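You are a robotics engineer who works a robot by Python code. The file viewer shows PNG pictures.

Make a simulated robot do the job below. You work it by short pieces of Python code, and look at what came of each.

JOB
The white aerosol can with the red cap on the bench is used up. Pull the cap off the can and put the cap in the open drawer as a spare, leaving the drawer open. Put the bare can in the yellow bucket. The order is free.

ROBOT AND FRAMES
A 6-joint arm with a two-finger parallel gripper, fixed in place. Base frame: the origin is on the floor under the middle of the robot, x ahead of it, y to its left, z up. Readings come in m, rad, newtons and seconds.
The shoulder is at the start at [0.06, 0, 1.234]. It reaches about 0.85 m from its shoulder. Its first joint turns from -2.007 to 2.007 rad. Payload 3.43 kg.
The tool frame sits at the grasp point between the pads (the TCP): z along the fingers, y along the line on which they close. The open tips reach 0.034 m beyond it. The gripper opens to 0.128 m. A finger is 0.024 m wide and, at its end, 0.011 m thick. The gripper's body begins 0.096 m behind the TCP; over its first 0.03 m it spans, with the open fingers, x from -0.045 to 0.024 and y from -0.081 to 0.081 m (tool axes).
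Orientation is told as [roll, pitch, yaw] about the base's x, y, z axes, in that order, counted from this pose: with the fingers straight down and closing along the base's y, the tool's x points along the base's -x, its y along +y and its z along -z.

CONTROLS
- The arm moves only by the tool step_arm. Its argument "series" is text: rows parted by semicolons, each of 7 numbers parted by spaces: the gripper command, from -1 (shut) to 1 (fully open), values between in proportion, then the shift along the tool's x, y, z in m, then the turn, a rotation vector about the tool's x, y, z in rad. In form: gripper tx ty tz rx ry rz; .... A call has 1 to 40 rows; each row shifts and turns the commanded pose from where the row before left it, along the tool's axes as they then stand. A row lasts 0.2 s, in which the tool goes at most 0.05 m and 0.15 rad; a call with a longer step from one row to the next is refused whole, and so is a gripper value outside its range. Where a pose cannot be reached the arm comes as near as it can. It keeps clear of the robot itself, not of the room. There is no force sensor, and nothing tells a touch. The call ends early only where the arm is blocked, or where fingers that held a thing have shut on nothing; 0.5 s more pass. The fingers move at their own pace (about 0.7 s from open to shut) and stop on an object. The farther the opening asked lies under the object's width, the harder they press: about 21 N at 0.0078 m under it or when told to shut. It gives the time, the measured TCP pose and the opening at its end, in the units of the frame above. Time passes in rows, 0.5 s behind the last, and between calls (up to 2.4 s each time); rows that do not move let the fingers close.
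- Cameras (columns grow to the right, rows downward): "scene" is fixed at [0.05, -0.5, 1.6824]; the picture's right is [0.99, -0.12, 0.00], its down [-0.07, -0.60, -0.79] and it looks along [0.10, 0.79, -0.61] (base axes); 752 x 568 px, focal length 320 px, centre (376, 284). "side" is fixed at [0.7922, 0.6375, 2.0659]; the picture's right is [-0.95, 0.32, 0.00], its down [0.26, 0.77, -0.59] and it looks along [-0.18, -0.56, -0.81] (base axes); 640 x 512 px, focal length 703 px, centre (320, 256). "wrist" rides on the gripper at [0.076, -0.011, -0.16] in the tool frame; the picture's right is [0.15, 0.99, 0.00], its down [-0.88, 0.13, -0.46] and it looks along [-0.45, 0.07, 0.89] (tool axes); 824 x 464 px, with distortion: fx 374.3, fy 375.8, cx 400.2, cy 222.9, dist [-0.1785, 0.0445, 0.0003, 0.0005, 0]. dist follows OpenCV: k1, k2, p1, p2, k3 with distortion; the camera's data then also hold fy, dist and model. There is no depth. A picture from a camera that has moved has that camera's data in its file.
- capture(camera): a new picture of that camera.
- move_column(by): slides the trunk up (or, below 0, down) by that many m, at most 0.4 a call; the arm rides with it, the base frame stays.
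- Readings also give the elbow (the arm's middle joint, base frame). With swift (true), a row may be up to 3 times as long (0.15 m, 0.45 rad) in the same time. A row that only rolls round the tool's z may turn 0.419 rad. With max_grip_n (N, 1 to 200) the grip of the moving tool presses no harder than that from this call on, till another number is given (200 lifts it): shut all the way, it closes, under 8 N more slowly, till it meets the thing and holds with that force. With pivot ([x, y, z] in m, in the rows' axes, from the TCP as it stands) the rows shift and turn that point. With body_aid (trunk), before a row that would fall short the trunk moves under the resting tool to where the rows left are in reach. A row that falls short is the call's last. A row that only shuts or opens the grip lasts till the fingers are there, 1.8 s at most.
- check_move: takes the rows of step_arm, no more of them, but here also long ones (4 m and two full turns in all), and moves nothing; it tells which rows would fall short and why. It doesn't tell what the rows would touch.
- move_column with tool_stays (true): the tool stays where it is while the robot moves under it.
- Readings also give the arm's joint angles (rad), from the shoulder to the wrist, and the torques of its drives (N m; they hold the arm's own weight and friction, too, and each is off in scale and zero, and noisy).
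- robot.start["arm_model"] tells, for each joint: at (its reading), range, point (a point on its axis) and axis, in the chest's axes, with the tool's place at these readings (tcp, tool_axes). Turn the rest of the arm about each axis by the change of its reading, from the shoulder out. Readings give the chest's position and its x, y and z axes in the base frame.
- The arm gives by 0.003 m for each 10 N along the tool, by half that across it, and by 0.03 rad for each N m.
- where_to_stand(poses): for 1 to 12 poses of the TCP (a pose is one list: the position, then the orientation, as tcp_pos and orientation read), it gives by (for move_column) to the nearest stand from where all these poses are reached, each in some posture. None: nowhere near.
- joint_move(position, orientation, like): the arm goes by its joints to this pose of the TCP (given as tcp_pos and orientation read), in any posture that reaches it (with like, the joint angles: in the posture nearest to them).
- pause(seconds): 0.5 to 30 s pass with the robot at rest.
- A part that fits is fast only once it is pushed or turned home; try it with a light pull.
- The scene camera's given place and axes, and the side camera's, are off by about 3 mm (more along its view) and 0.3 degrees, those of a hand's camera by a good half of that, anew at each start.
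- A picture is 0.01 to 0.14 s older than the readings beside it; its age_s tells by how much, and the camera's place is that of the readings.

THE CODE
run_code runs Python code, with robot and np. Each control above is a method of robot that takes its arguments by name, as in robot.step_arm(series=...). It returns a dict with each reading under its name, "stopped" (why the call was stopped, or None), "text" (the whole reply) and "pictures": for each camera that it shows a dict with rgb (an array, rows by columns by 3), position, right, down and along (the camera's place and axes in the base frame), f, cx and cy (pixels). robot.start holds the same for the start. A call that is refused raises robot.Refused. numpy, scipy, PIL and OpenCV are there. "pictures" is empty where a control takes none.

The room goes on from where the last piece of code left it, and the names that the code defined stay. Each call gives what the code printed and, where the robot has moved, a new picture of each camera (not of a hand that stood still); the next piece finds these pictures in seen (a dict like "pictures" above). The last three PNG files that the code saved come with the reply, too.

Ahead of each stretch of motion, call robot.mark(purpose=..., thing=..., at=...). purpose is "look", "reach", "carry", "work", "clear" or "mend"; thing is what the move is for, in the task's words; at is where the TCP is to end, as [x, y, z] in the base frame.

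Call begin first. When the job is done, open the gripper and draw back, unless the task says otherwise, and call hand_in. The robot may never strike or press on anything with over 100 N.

Request:
begin()

```text
The code runs in /workdir/runs/start0.
t: 0.0
tcp_pos: [0.3637, 0.091, 1.4329]
orientation: [0.0, 0.0, 0.0]
width: 0.128
joint angles: [-0.29, 0.066, 0.0, 1.084, 0.002, 1.991, 0.291]
joint torques: [-0.08, -7.16, 0.0, -4.96, 0.01, -0.11, -0.02]
elbow: [0.1133, 0.0163, 1.5248]
trunk travel left (down, up): [-0.914, 0.076]
chest position: [0.0001, 0.0, 1.2329]
chest axes: [[1.0, 0.0, 0.0], [0.0, 1.0, 0.0], [0.0, 0.0, 1.0]]
at 0 s; pictures: scene, wrist, side
```

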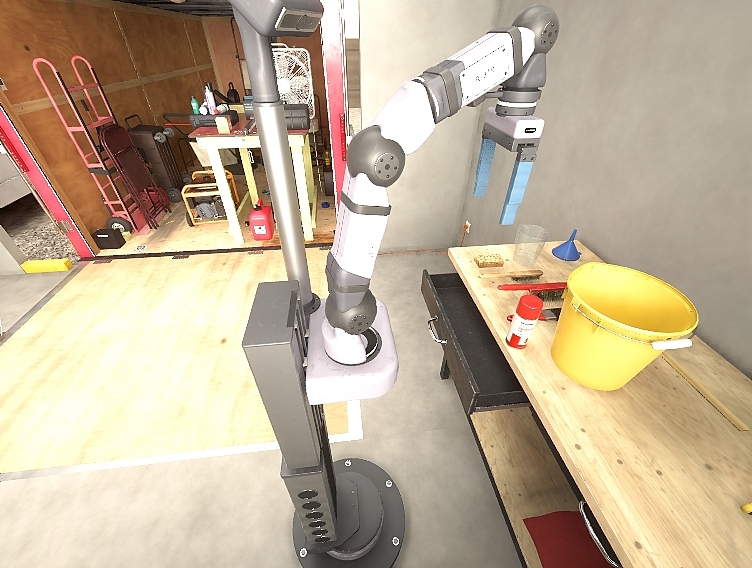

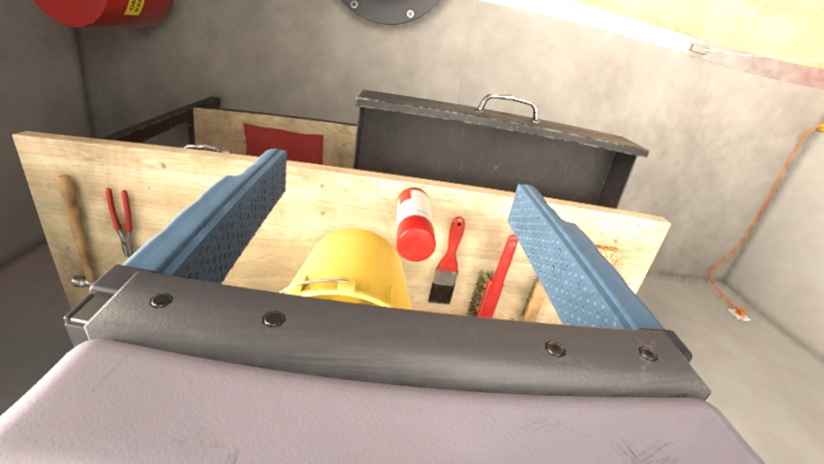

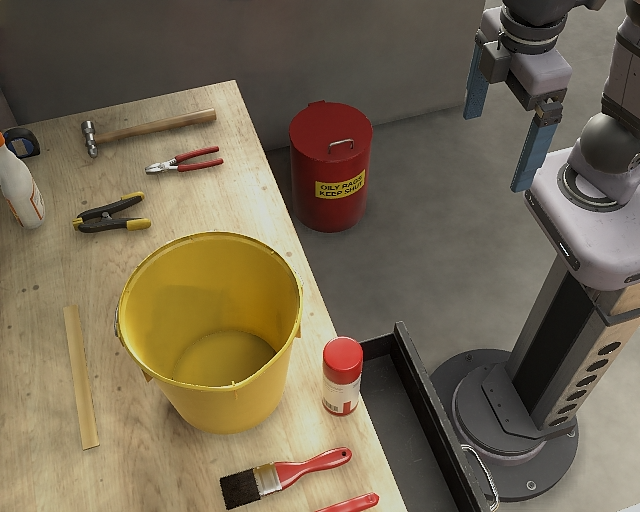

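```python
import cv2, json
from PIL import Image
s=robot.start
for k,v in s.items():
    if k!='pictures': print(k, v)
for k,p in s['pictures'].items():
    print(k,{a:b for a,b in p.items() if a!='rgb'})
def crop(p,x0,y0,x1,y1,z,name):
    im=Image.fromarray(p['rgb'][y0:y1,x0:x1]).resize(((x1-x0)*z,(y1-y0)*z),Image.BICUBIC); im.save(name)
P=s['pictures']
crop(P['scene'],470,270,590,370,8,'a.png')
crop(P['side'],290,320,410,430,8,'b.png')
crop(P['wrist'],360,170,480,280,8,'c.png')
```

```text
stopped None
text t: 0.0
tcp_pos: [0.3637, 0.091, 1.4329]
orientation: [0.0, 0.0, 0.0]
width: 0.128
joint angles: [-0.29, 0.066, 0.0, 1.084, 0.002, 1.991, 0.291]
joint torques: [-0.08, -7.16, 0.0, -4.96, 0.01, -0.11, -0.02]
elbow: [0.1133, 0.0163, 1.5248]
trunk travel left (down, up): [-0.914, 0.076]
chest position: [0.0001, 0.0, 1.2329]
chest axes: [[1.0, 0.0, 0.0], [0.0, 1.0, 0.0], [0.0, 0.0, 1.0]]
t 0.0
tcp_pos [0.3637, 0.091, 1.4329]
orientation [0.0, 0.0, 0.0]
width 0.128
joint angles [-0.29, 0.066, 0.0, 1.084, 0.002, 1.991, 0.291]
joint torques [-0.08, -7.16, 0.0, -4.96, 0.01, -0.11, -0.02]
elbow [0.1133, 0.0163, 1.5248]
trunk travel left (down, up) [-0.914, 0.076]
chest position [0.0001, 0.0, 1.2329]
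chest axes [[1.0, 0.0, 0.0], [0.0, 1.0, 0.0], [0.0, 0.0, 1.0]]
arm_model {'at': [-0.29042, 0.0665, 0.0, 1.08437, 0.00122, 1.9909, 0.29112], 'range': [[-1.95477, 1.95477], [-0.31416, 2.70526], [0.0, 0.0], [0.03491, 2.56563], [-2.86234, 2.86234], [-2.00713, 2.00713], [-3.00197, 3.00197]], 'point': [[0.06, 0.0, -0.1], [0.06, 0.0, 0.0], [0.0657, 0.0017, 0.0889], [0.1124, 0.0156, 0.294], [0.1835, 0.0369, 0.3655], [0.3638, 0.0908, 0.4495], [0.3637, 0.0909, 0.3795]], 'axis': [[0.0, 0.0, -1.0], [-0.2864, 0.9581, 0.0], [0.0, 0.0, 0.0], [-0.2864, 0.9581, 0.0], [0.8749, 0.2615, 0.4077], [-0.2869, 0.958, 0.0011], [-0.0005, 0.001, -1.0]], 'slides': [False, False, False, False, False, False, False], 'tcp': [0.3636, 0.091, 0.1985], 'tool_axes': [[-1.0, 0.0001, 0.0005], [0.0001, 1.0, 0.001], [-0.0005, 0.001, -1.0]]}
scene {'position': array([ 0.05  , -0.5   ,  1.6824]), 'right': array([ 0.9926, -0.1216,  0.    ]), 'down': array([-0.074 , -0.6036, -0.7939]), 'along': array([ 0.0965,  0.788 , -0.6081]), 'f': 320.1, 'cx': 376.0, 'cy': 284.0, 'age_s': 0.076}
wrist {'position': array([0.2894, 0.0806, 1.5923]), 'right': array([-1.454e-01,  9.893e-01,  9.000e-04]), 'down': array([0.8813, 0.1291, 0.4546]), 'along': array([ 0.4495,  0.0669, -0.8907]), 'f': 374.3, 'cx': 400.2, 'cy': 222.9, 'fy': 375.8, 'dist': array([-0.1785,  0.0445,  0.0003,  0.0005,  0.    ]), 'model': 'radial', 'age_s': 0.081}
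side {'position': array([0.7922, 0.6375, 2.0659]), 'right': array([-0.9489,  0.3156,  0.    ]), 'down': array([ 0.2557,  0.7687, -0.5863]), 'along': array([-0.185 , -0.5563, -0.8101]), 'f': 703.4, 'cx': 320.0, 'cy': 256.0, 'age_s': 0.102}
at 0 s; pictures: a.png, b.png, c.png
```

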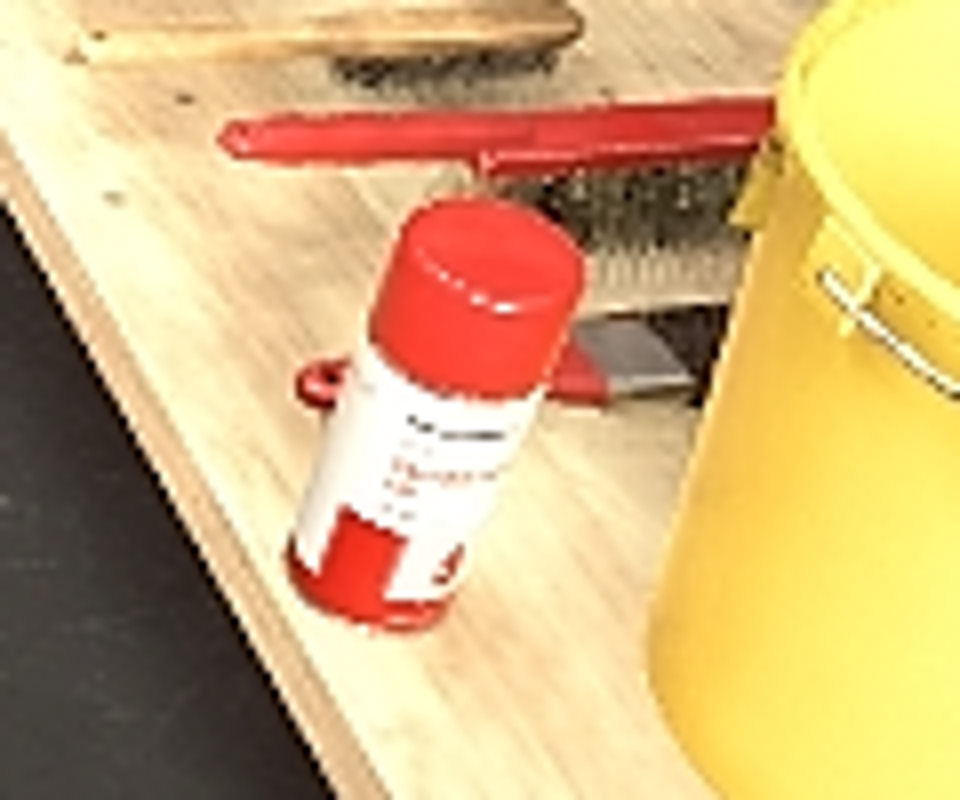

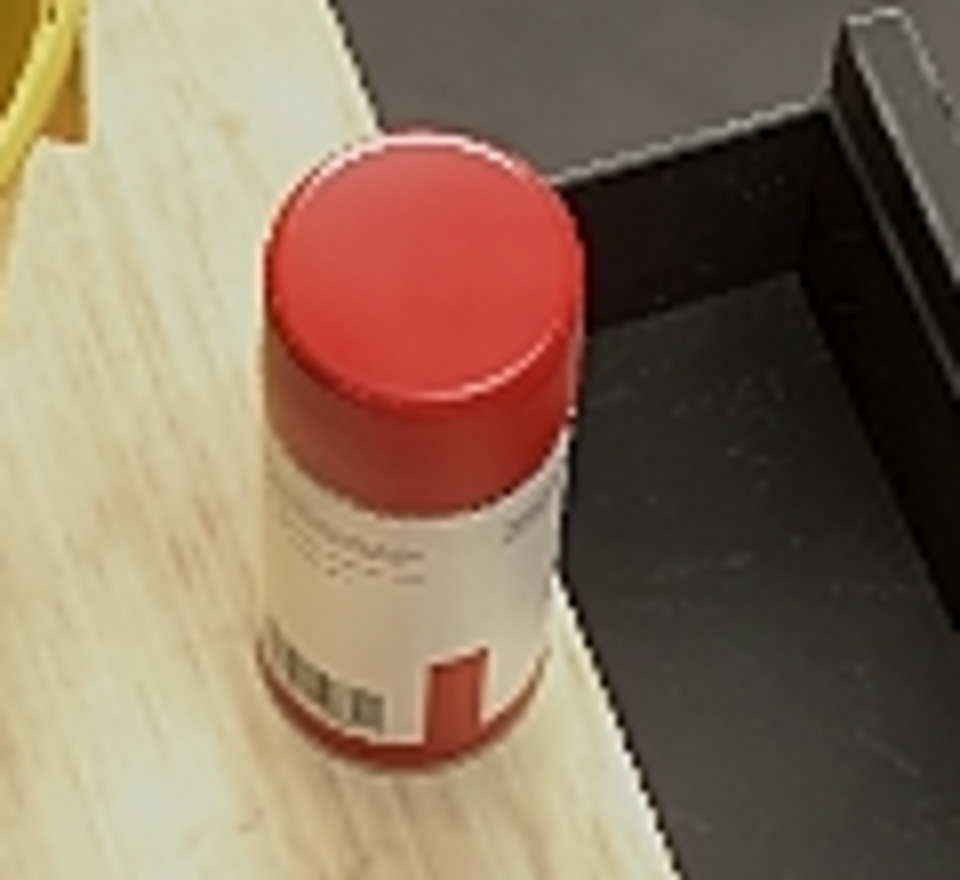

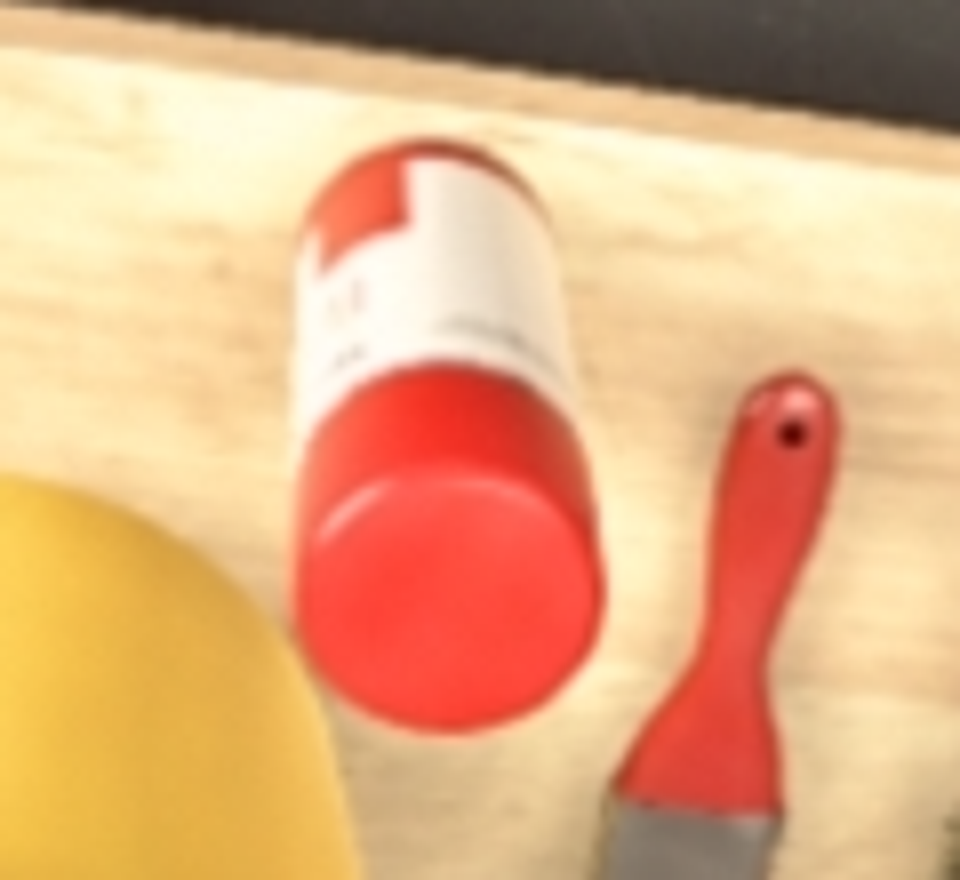

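```python
def ray(p,u,v):
    if 'dist' in p:
        K=np.array([[p['f'],0,p['cx']],[0,p['fy'],p['cy']],[0,0,1]])
        x,y=cv2.undistortPointsIter(np.array([[[u,v]]],float),K,np.array(p['dist']),None,None,(3,100,1e-9))[0,0]
    else: x,y=(u-p['cx'])/p['f'],(v-p['cy'])/p['f']
    d=x*np.array(p['right'])+y*np.array(p['down'])+np.array(p['along'])
    return np.array(p['position']),d/np.linalg.norm(d)
def proj(p,X):
    X=np.atleast_2d(X)-p['position']
    c=np.stack([X@p['right'],X@p['down'],X@p['along']],1)
    x,y=c[:,0]/c[:,2],c[:,1]/c[:,2]
    if 'dist' in p:
        k1,k2,p1,p2,k3=p['dist']; r2=x*x+y*y; g=1+k1*r2+k2*r2*r2
        x,y=x*g+2*p1*x*y+p2*(r2+2*x*x),y*g+p1*(r2+2*y*y)+2*p2*x*y
    return np.stack([p['cx']+p['f']*x,p['cy']+p.get('fy',p['f'])*y],1)
def tri(*rs):
    A=np.zeros((3,3));b=np.zeros(3)
    for o,d in rs:
        M=np.eye(3)-np.outer(d,d);A+=M;b+=M@o
    X=np.linalg.solve(A,b)
    return X.round(4),[round(float(np.linalg.norm(np.cross(X-o,d))),4) for o,d in rs]
def onz(p,u,v,z):
    o,d=ray(p,u,v);return (o+d*(z-o[2])/d[2]).round(4)
S,W,D=P['scene'],P['wrist'],P['side']
print('cap top',tri(ray(S,470+494/8,270+254/8),ray(D,290+424/8,320+268/8),ray(W,360+452/8,170+603/8)))
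print('bench corner far (-y)',tri(ray(W,13,134),ray(D,235,80)))
print('bench corner +y',tri(ray(W,670,222),ray(S,449,248)))
print('drawer front corner',tri(ray(W,361,91),ray(D,401,322),ray(S,470,412)))
crop(S,400,210,752,450,4,'a.png')
crop(D,90,200,530,512,3,'b.png')
crop(W,250,70,700,330,3,'c.png')
```

```text
cap top (array([0.5892, 0.1501, 1.0725]), [0.001, 0.0028, 0.0018])
bench corner far (-y) (array([ 0.5529, -0.7634,  0.8824]), [0.0017, 0.0017])
bench corner +y (array([0.5438, 0.7353, 0.9086]), [0.0002, 0.0002])
drawer front corner (array([ 0.3977, -0.0029,  0.7989]), [0.0191, 0.0137, 0.0091])
at 0 s; pictures: a.png, b.png, c.png
```

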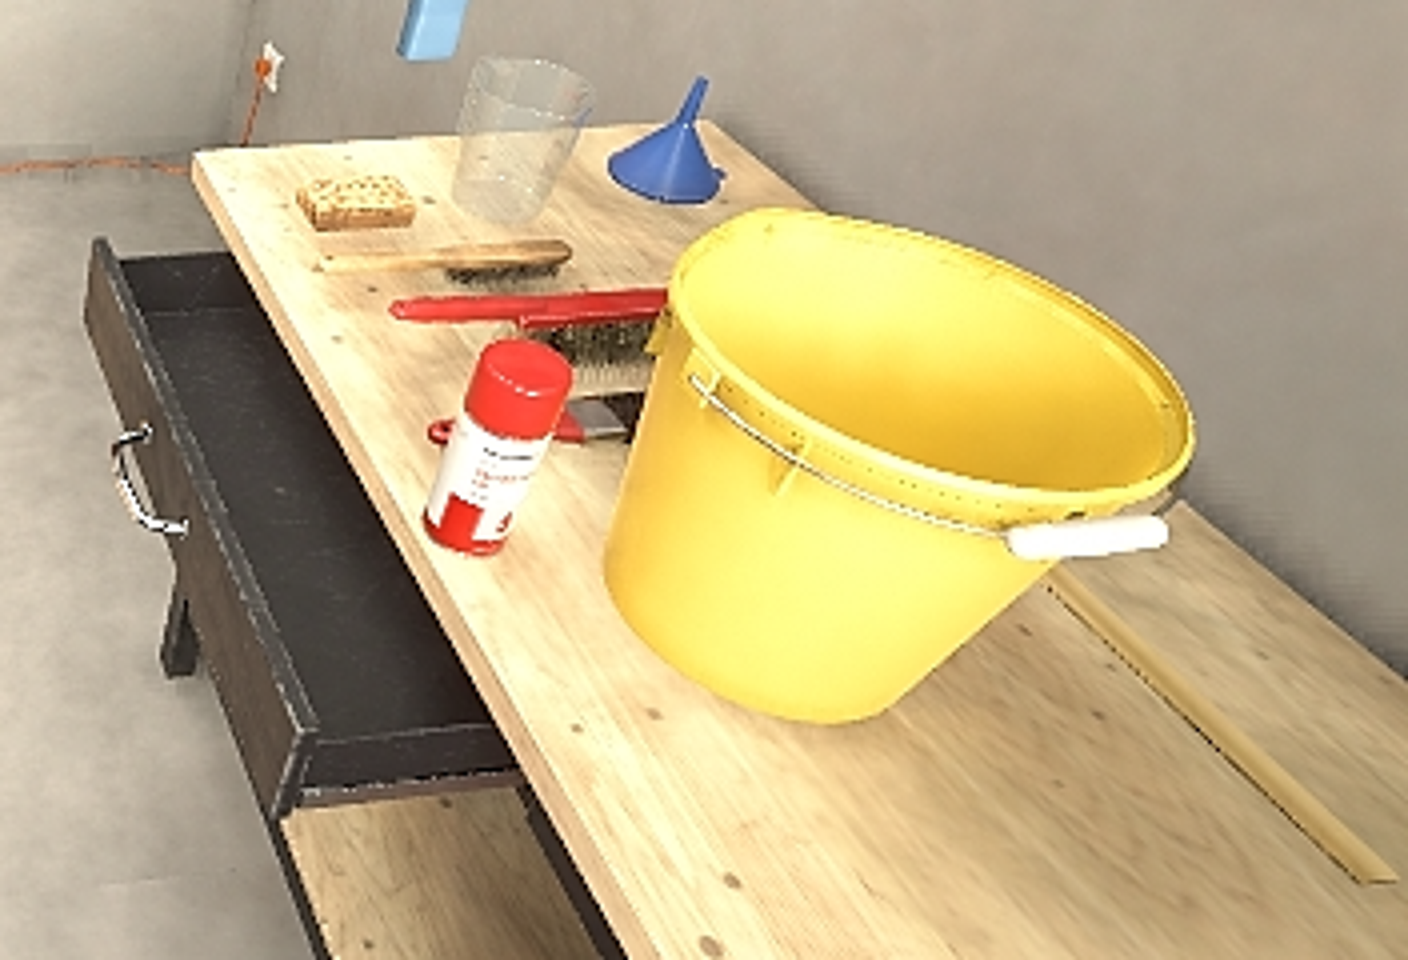

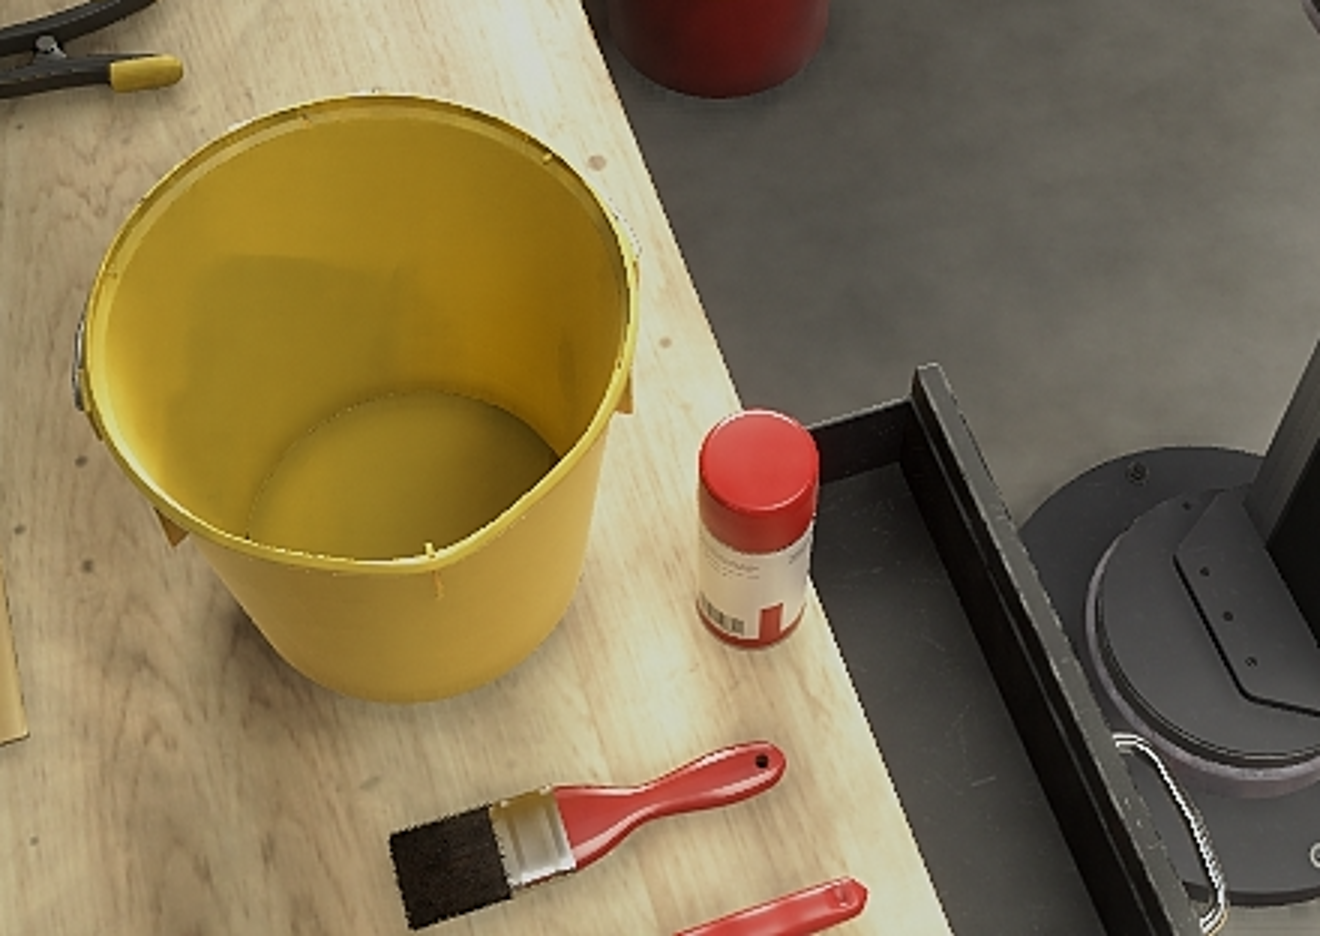

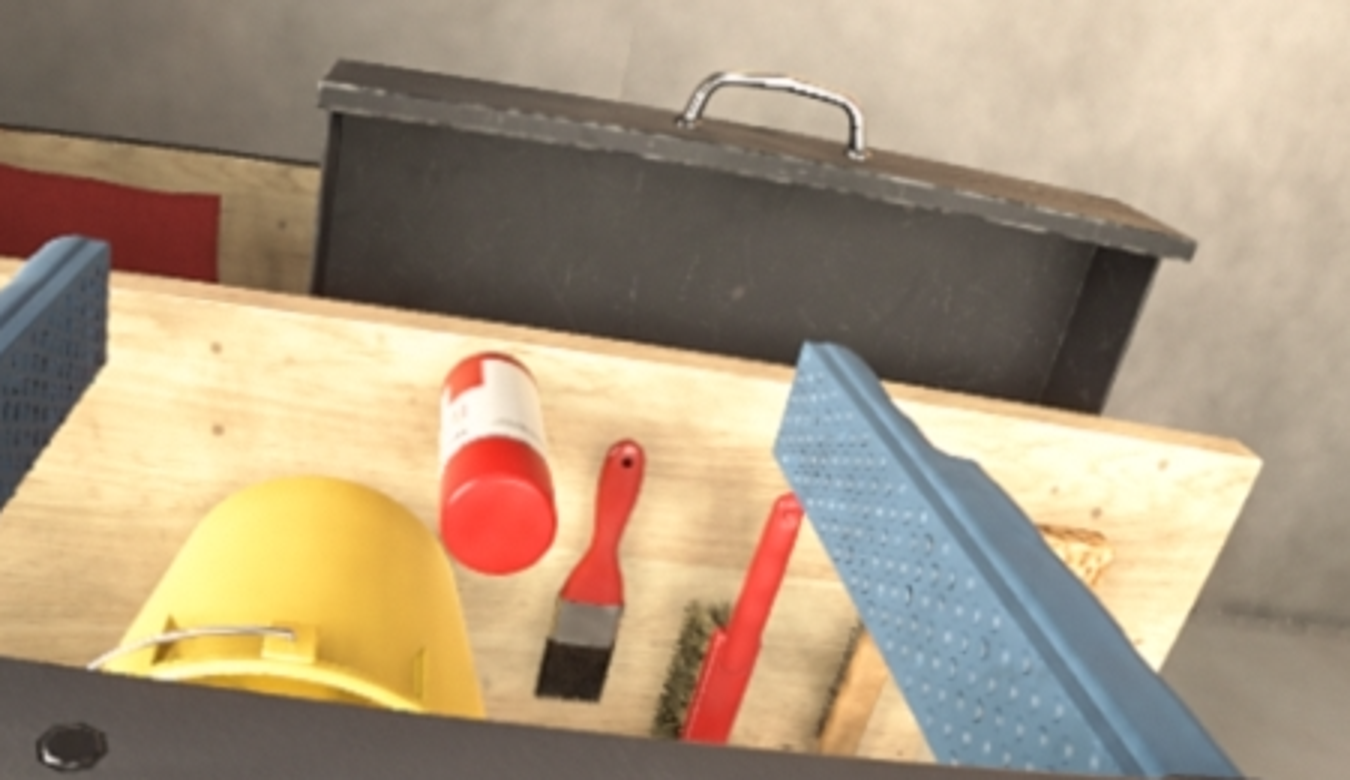

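```python
sa=lambda u,v:ray(S,400+u/4,210+v/4)
sb=lambda u,v:ray(D,90+u/3,200+v/3)
sc=lambda u,v:ray(W,250+u/3,70+v/3)
print('knot1',tri(sa(578,728),sb(665,343),sc(216,347)))
print('knot2',tri(sa(732,881),sb(597,162)))
print('knot3',tri(sa(654,714),sc(218,429)))
print('brush hole',tri(sb(762,761),sc(626,462)))
print('drawer front top outer -y',tri(sa(303,733),sb(938,364),sc(322,82)))
print('drawer front top inner -y',tri(sa(318,731),sb(917,368),sc(320,107)))
print('drawer front top +y',tri(sa(95,240),sc(1196,243)))
print('drawer floor corner -y', tri(sb(900,462),sc(342,118)))
print('drawer floor +y at z', [onz(S,400+145/4,210+313/4,z) for z in (0.76,0.78,0.8)],[onz(W,250+1095/3,70+250/3,z) for z in (0.76,0.78,0.8)])
print('drawer floor -y at z', [onz(D,90+900/3,200+462/3,z) for z in (0.74,0.76,0.78,0.8)])
print('bench corner',tri(sa(195,155),sc(1261,461)))
def circ(c,r,z,n=90):
    a=np.linspace(0,2*np.pi,n);return np.stack([c[0]+r*np.cos(a),c[1]+r*np.sin(a),z+0*a],1)
def overlay(p,box,z,curves,name):
    x0,y0,x1,y1=box
    im=np.array(Image.fromarray(p['rgb'][y0:y1,x0:x1]).resize(((x1-x0)*z,(y1-y0)*z),Image.BICUBIC))
    for c in curves:
        q=(proj(p,c)-[x0,y0])*z
        cv2.polylines(im,[q.round().astype(np.int32)],False,(0,200,255),1,cv2.LINE_AA)
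    Image.fromarray(im).save(name)
c=(0.589,0.150)
cv=[circ(c,0.033,z) for z in (0.9,1.02,1.072)]
overlay(S,(470,270,590,370),8,cv,'a.png');overlay(D,(290,320,410,430),8,cv,'b.png');overlay(W,(360,170,480,280),8,cv,'c.png')
```

```text
knot1 (array([ 0.5824, -0.0352,  0.8979]), [0.0012, 0.0032, 0.0023])
knot2 (array([ 0.5917, -0.1651,  0.934 ]), [0.0015, 0.0015])
knot3 (array([ 0.6411, -0.0297,  0.8976]), [0.0005, 0.0005])
brush hole (array([0.6188, 0.2492, 0.9129]), [0.0019, 0.0019])
drawer front top outer -y (array([0.4082, 0.0125, 0.8545]), [0.0002, 0.003, 0.0032])
drawer front top inner -y (array([0.4223, 0.0124, 0.8548]), [0.0023, 0.0042, 0.0028])
drawer front top +y (array([0.4079, 0.6484, 0.8552]), [0.0005, 0.0005])
drawer floor corner -y (array([0.4403, 0.0274, 0.7703]), [0.0038, 0.0038])
drawer floor +y at z [array([0.471 , 0.6288, 0.76  ]), array([0.4619, 0.6044, 0.78  ]), array([0.4527, 0.5799, 0.8   ])] [array([0.4468, 0.6316, 0.76  ]), array([0.443 , 0.6184, 0.78  ]), array([0.4392, 0.6051, 0.8   ])]
drawer floor -y at z [array([0.4297, 0.0163, 0.74  ]), array([0.4352, 0.0257, 0.76  ]), array([0.4406, 0.0351, 0.78  ]), array([0.4461, 0.0444, 0.8   ])]
bench corner (array([0.5526, 0.7552, 0.8917]), [0.0012, 0.0012])
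at 0 s; pictures: a.png, b.png, c.png
```

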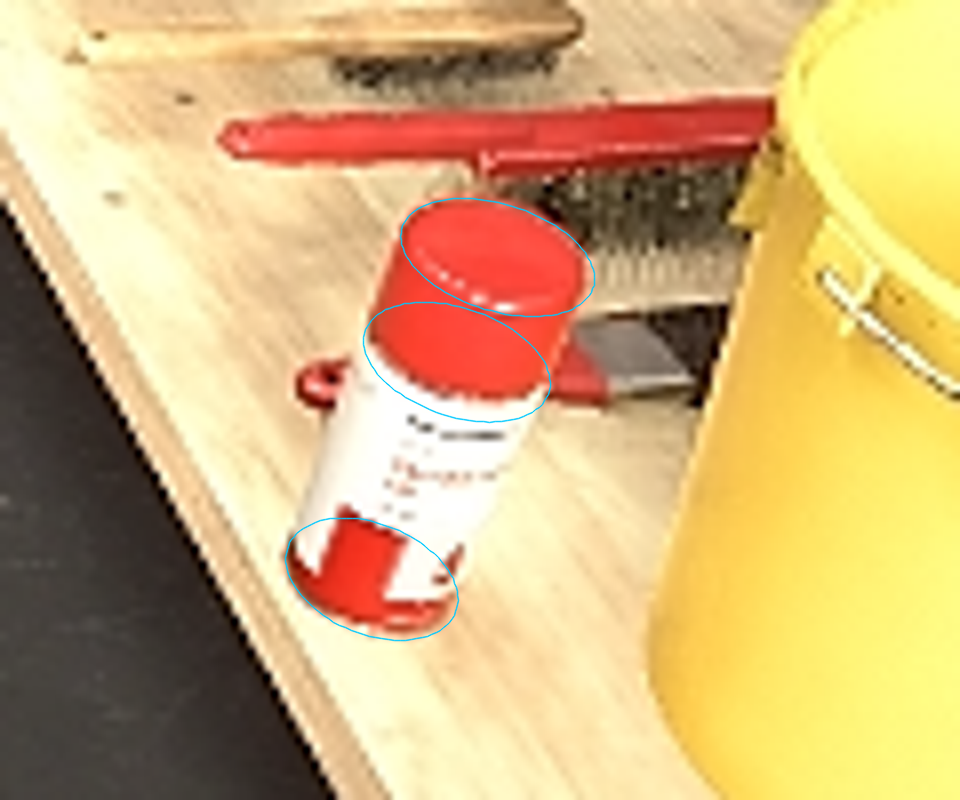

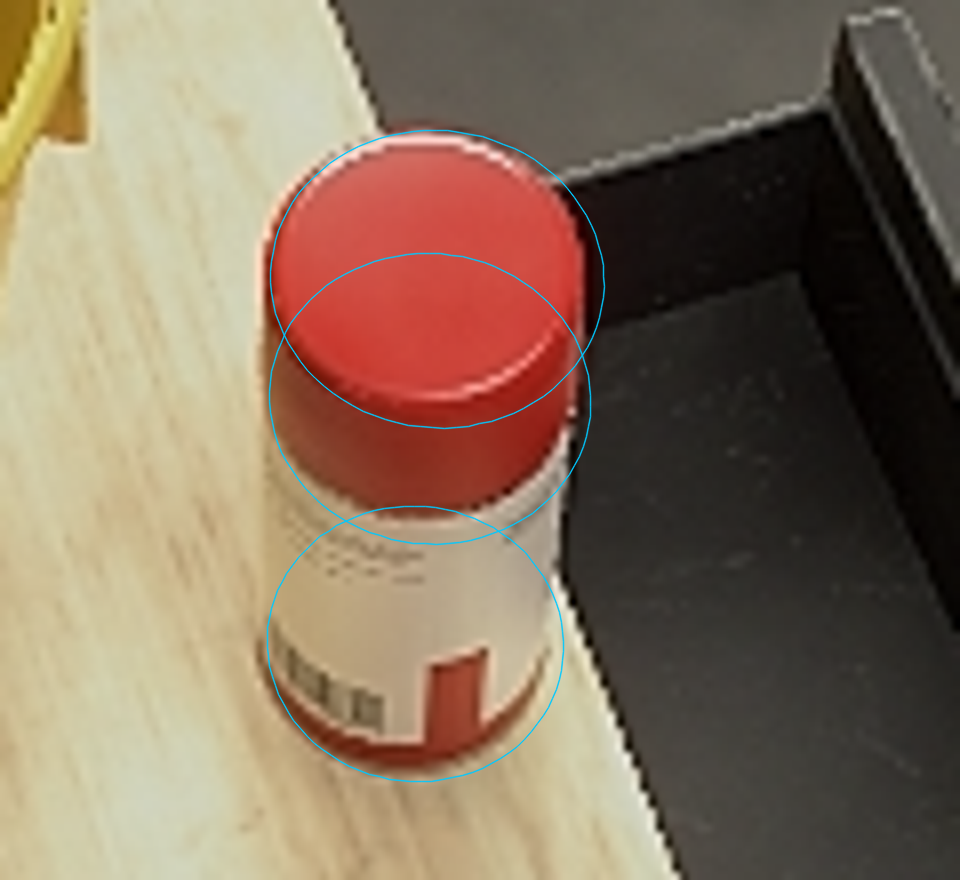

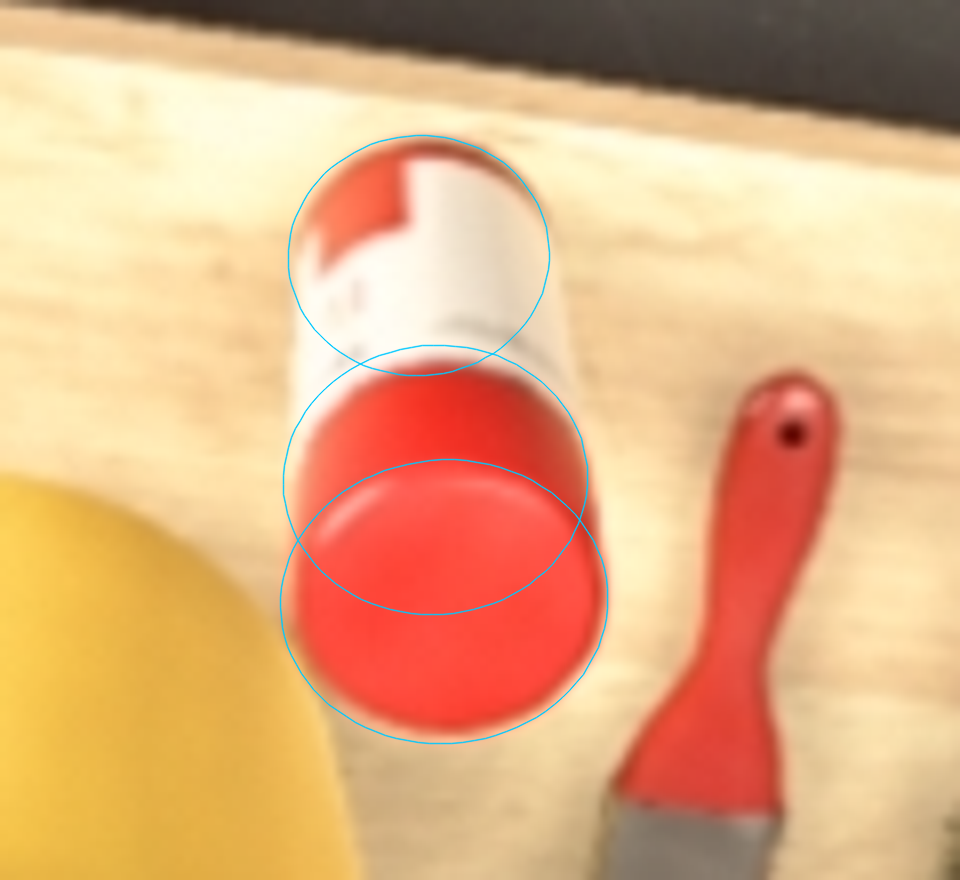

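```python
from scipy.optimize import least_squares
from scipy.spatial.transform import Rotation as Rot, Slerp
rimS=[(668,285),(700,240),(765,209),(860,218),(980,255),(1100,315),(1170,375),(1194,440),(1160,487),(1060,503),(940,485),(820,440),(730,375),(685,325)]
rimD=[(85,350),(110,255),(170,172),(260,117),(380,95),(480,112),(570,165),(625,240),(636,310),(610,410),(540,495),(440,565),(330,568),(220,540),(130,470)]
rs=[sa(*q) for q in rimS]+[sb(*q) for q in rimD]
def res(x,rs):
    return [np.hypot(*((o+d*(x[2]-o[2])/d[2])[:2]-x[:2]))-x[3] for o,d in rs]
r=least_squares(res,[0.73,0,1.14,0.13],args=(rs,));print('rim',r.x.round(4),np.round(r.fun,3));rim=r.x
bot=[sa(*q) for q in [(606,585),(640,640),(720,695),(820,723),(870,712)]]+[sb(*q) for q in [(320,680),(410,703),(500,677),(560,625)]]
r=least_squares(lambda x:res([x[0],x[1],0.9,x[2]],bot),[0.73,0,0.1]);print('bottom',r.x.round(4),np.round(r.fun,3));bb=r.x
inn=[sb(*q) for q in [(250,520),(275,460),(340,410),(430,391),(500,407),(555,452)]]
r=least_squares(lambda x:res([bb[0],bb[1],x[0],x[1]],inn),[0.9,0.09]);print('inner floor',r.x.round(4),np.round(r.fun,3))
print('edge',[onz(D,90+u/3,200+v/3,0.9) for u,v in [(582,0),(742,405),(948,930)]],[onz(W,360+u/8,170+v/8,0.9) for u,v in [(0,45),(950,175)]],[onz(S,470+u/8,270+v/8,0.9) for u,v in [(0,140),(385,795)]])
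cv=[circ(rim,rim[3],rim[2]),circ(bb,bb[2],0.9)]
overlay(S,(400,210,752,450),4,cv,'a.png');overlay(D,(90,200,530,512),3,cv,'b.png')
crop(S,440,0,600,240,5,'c.png')
print(robot.where_to_stand(poses=[[0.59,0.15,1.065,0,0,0],[0.59,0.15,1.15,0,0,0],[0.485,0.2,0.81,0,0,0]])['text'])
print(robot.where_to_stand(poses=[[bb[0],bb[1],1.06,0,0,0]])['text'])
```

```text
rim [0.7697 0.051  1.1616 0.1406] [ 0.002 -0.002  0.011  0.006 -0.002 -0.001  0.    -0.001  0.001  0.002
  0.004  0.006 -0.     0.    -0.001 -0.002  0.001  0.001 -0.001 -0.003
 -0.004 -0.003 -0.004 -0.004 -0.004  0.005 -0.002 -0.004 -0.004]
bottom [0.7676 0.0496 0.1021] [ 0.     0.001 -0.     0.001 -0.001  0.001  0.    -0.001 -0.001]
inner floor [0.9102 0.1001] [ 0.004  0.005  0.001 -0.002 -0.003 -0.004]
edge [array([ 0.5527, -0.3302,  0.9   ]), array([0.5531, 0.0223, 0.9   ]), array([0.5541, 0.3635, 0.9   ])] [array([0.5477, 0.0395, 0.9   ]), array([0.5469, 0.2787, 0.9   ])] [array([0.5411, 0.4459, 0.9   ]), array([0.5438, 0.0469, 0.9   ])]
by: None
by: None
at 0 s; pictures: scene, wrist, side, a.png, b.png, c.png
```

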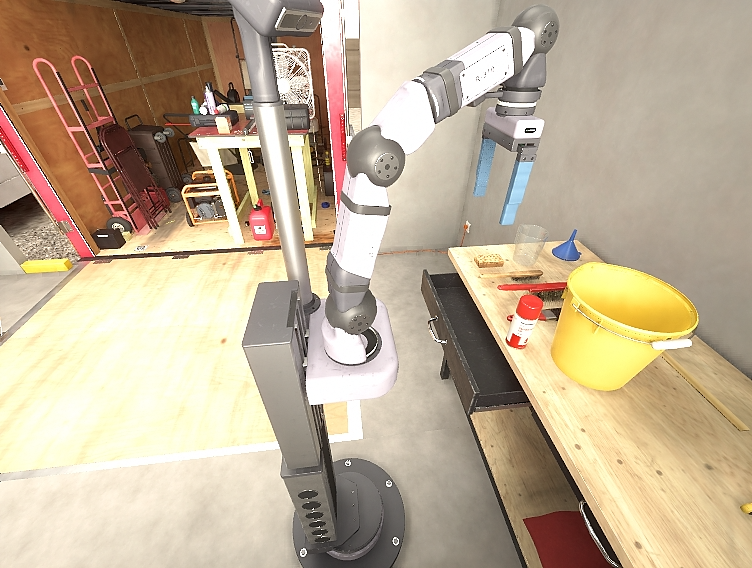

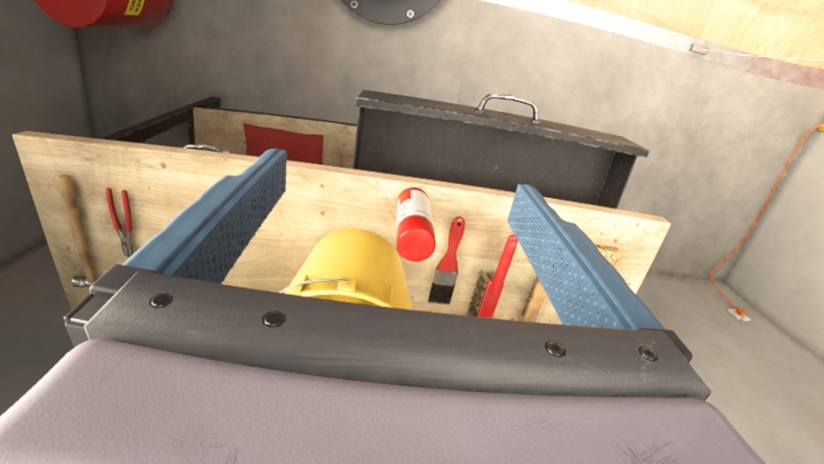

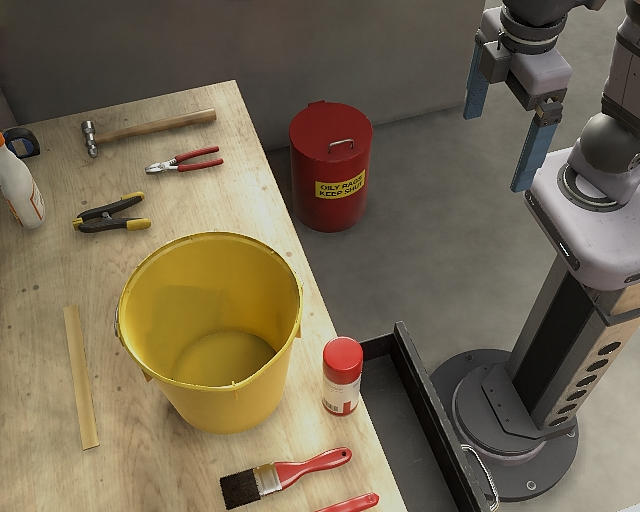

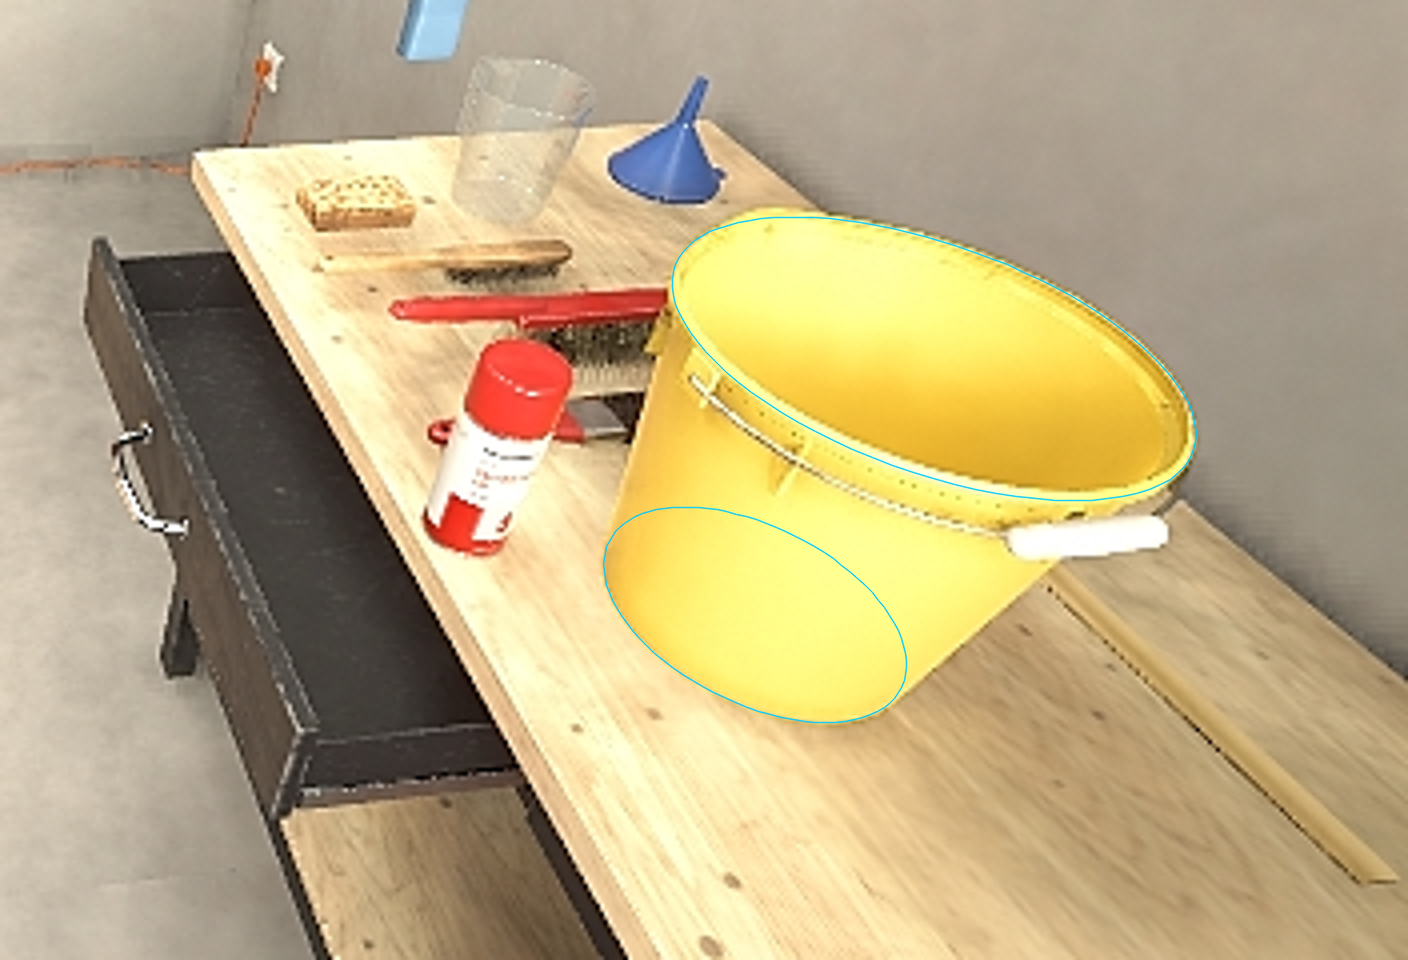

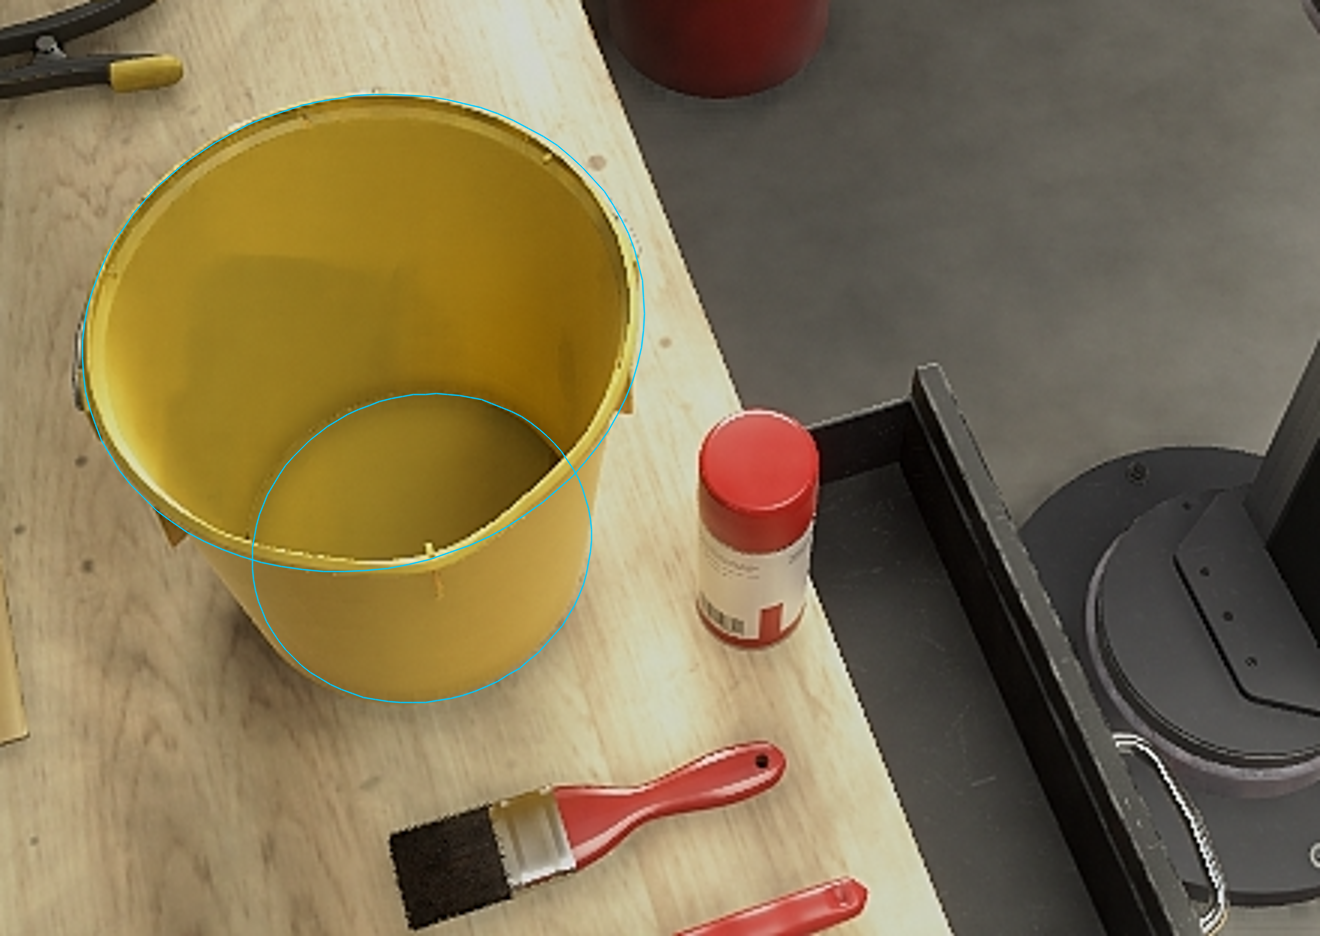

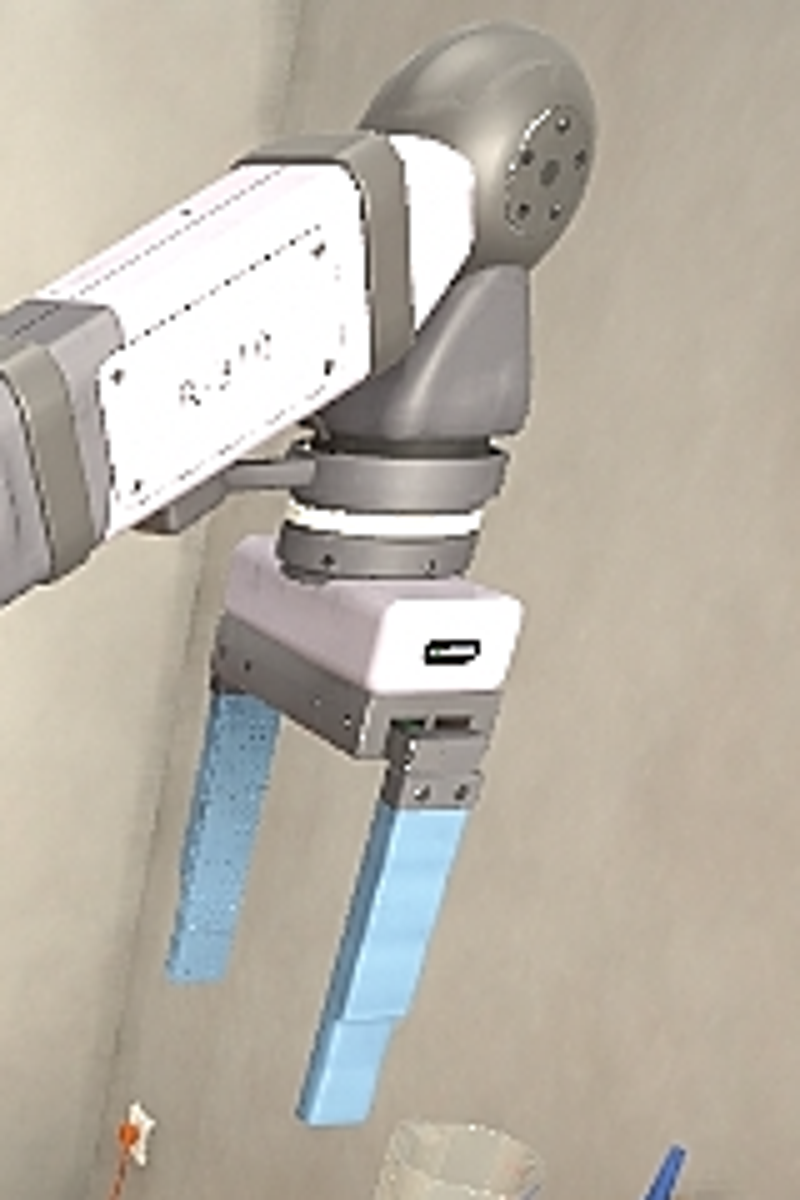

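```python
am=s['arm_model'];R0=np.diag([-1.,1,-1])
def Rof(o):return Rot.from_euler('xyz',o).as_matrix()@R0
def fk(q,ch=1.2329,pts=False):
    T=np.eye(4);out=[]
    for i in range(7):
        p=np.array(am['point'][i]);out.append(T[:3,:3]@p+T[:3,3]+[0,0,ch])
        a=np.array(am['axis'][i])
        if np.linalg.norm(a)==0:continue
        R=Rot.from_rotvec(a/np.linalg.norm(a)*(q[i]-am['at'][i])).as_matrix()
        M=np.eye(4);M[:3,:3]=R;M[:3,3]=p-R@p;T=T@M
    P_=T[:3,:3]@am['tcp']+T[:3,3]+[0,0,ch];R=T[:3,:3]@np.array(am['tool_axes']).T
    return (P_,R,np.array(out)) if pts else (P_,R)
idx=[0,1,3,4,5,6];rg=np.array(am['range'])[idx]
def ik(p,R,q0=None,ch=1.2329):
    q0=np.array(am['at'] if q0 is None else q0,float)
    def f(x):
        q=np.zeros(7);q[idx]=x;a,b=fk(q,ch)
        return np.r_[a-p,0.3*Rot.from_matrix(b@R.T).as_rotvec()]
    r=least_squares(f,np.clip(q0[idx],rg[:,0]+1e-4,rg[:,1]-1e-4),bounds=(rg[:,0],rg[:,1]))
    q=np.zeros(7);q[idx]=r.x;return q,np.linalg.norm(r.fun)
for po in [[0.59,0.15,1.065,0,0,0],[0.59,0.15,1.15,0,0,0],[0.485,0.2,0.81,0,0,0],[0.59,0.15,1.065,0,-0.3,0],[0.59,0.15,1.15,0,-0.3,0],[0.485,0.2,0.81,0,-0.3,0],[0.75,0.05,1.03,0,-0.45,0],[0.75,0.05,1.03,0,-0.6,0]]:
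    q,e=ik(np.array(po[:3]),Rof(po[3:]));print(po,q.round(2),round(e,4),robot.where_to_stand(poses=[po])['text'])
print(robot.check_move(series="1 -0.226 0.059 0.28 0 0 0; 1 0 0 0.088 0 0 0; 1 0 0 -0.07 0 0 0; 1 0.105 0.05 0 0 0 0; 1 0 0 0.325 0 0 0")['text'])
```

```text
[0.59, 0.15, 1.065, 0, 0, 0] [-0.28  0.9   0.    1.03  0.    1.21  0.28] 0.0 by: 0.0
[0.59, 0.15, 1.15, 0, 0, 0] [-0.28  0.85  0.    0.84  0.    1.45  0.28] 0.0 by: None
[0.485, 0.2, 0.81, 0, 0, 0] [-0.44  1.2   0.    1.42 -0.    0.52  0.44] 0.0 by: -0.1
[0.59, 0.15, 1.065, 0, -0.3, 0] [-0.32  0.66  0.    1.51 -0.15  0.69  0.42] 0.0 by: 0.0
[0.59, 0.15, 1.15, 0, -0.3, 0] [-0.32  0.55  0.    1.39 -0.12  0.91  0.38] 0.0 by: 0.0
[0.485, 0.2, 0.81, 0, -0.3, 0] [-0.52  1.12  0.    1.73 -1.37  0.15  1.87] 0.0 by: 0.0
[0.75, 0.05, 1.03, 0, -0.45, 0] [-0.09  1.15  0.    0.76 -0.05  0.79  0.11] 0.0 by: None
[0.75, 0.05, 1.03, 0, -0.6, 0] [-0.09  1.02  0.    1.08 -0.12  0.45  0.18] 0.0 by: 0.0
every row is in reach
at 0 s; pictures: scene, wrist, side
```

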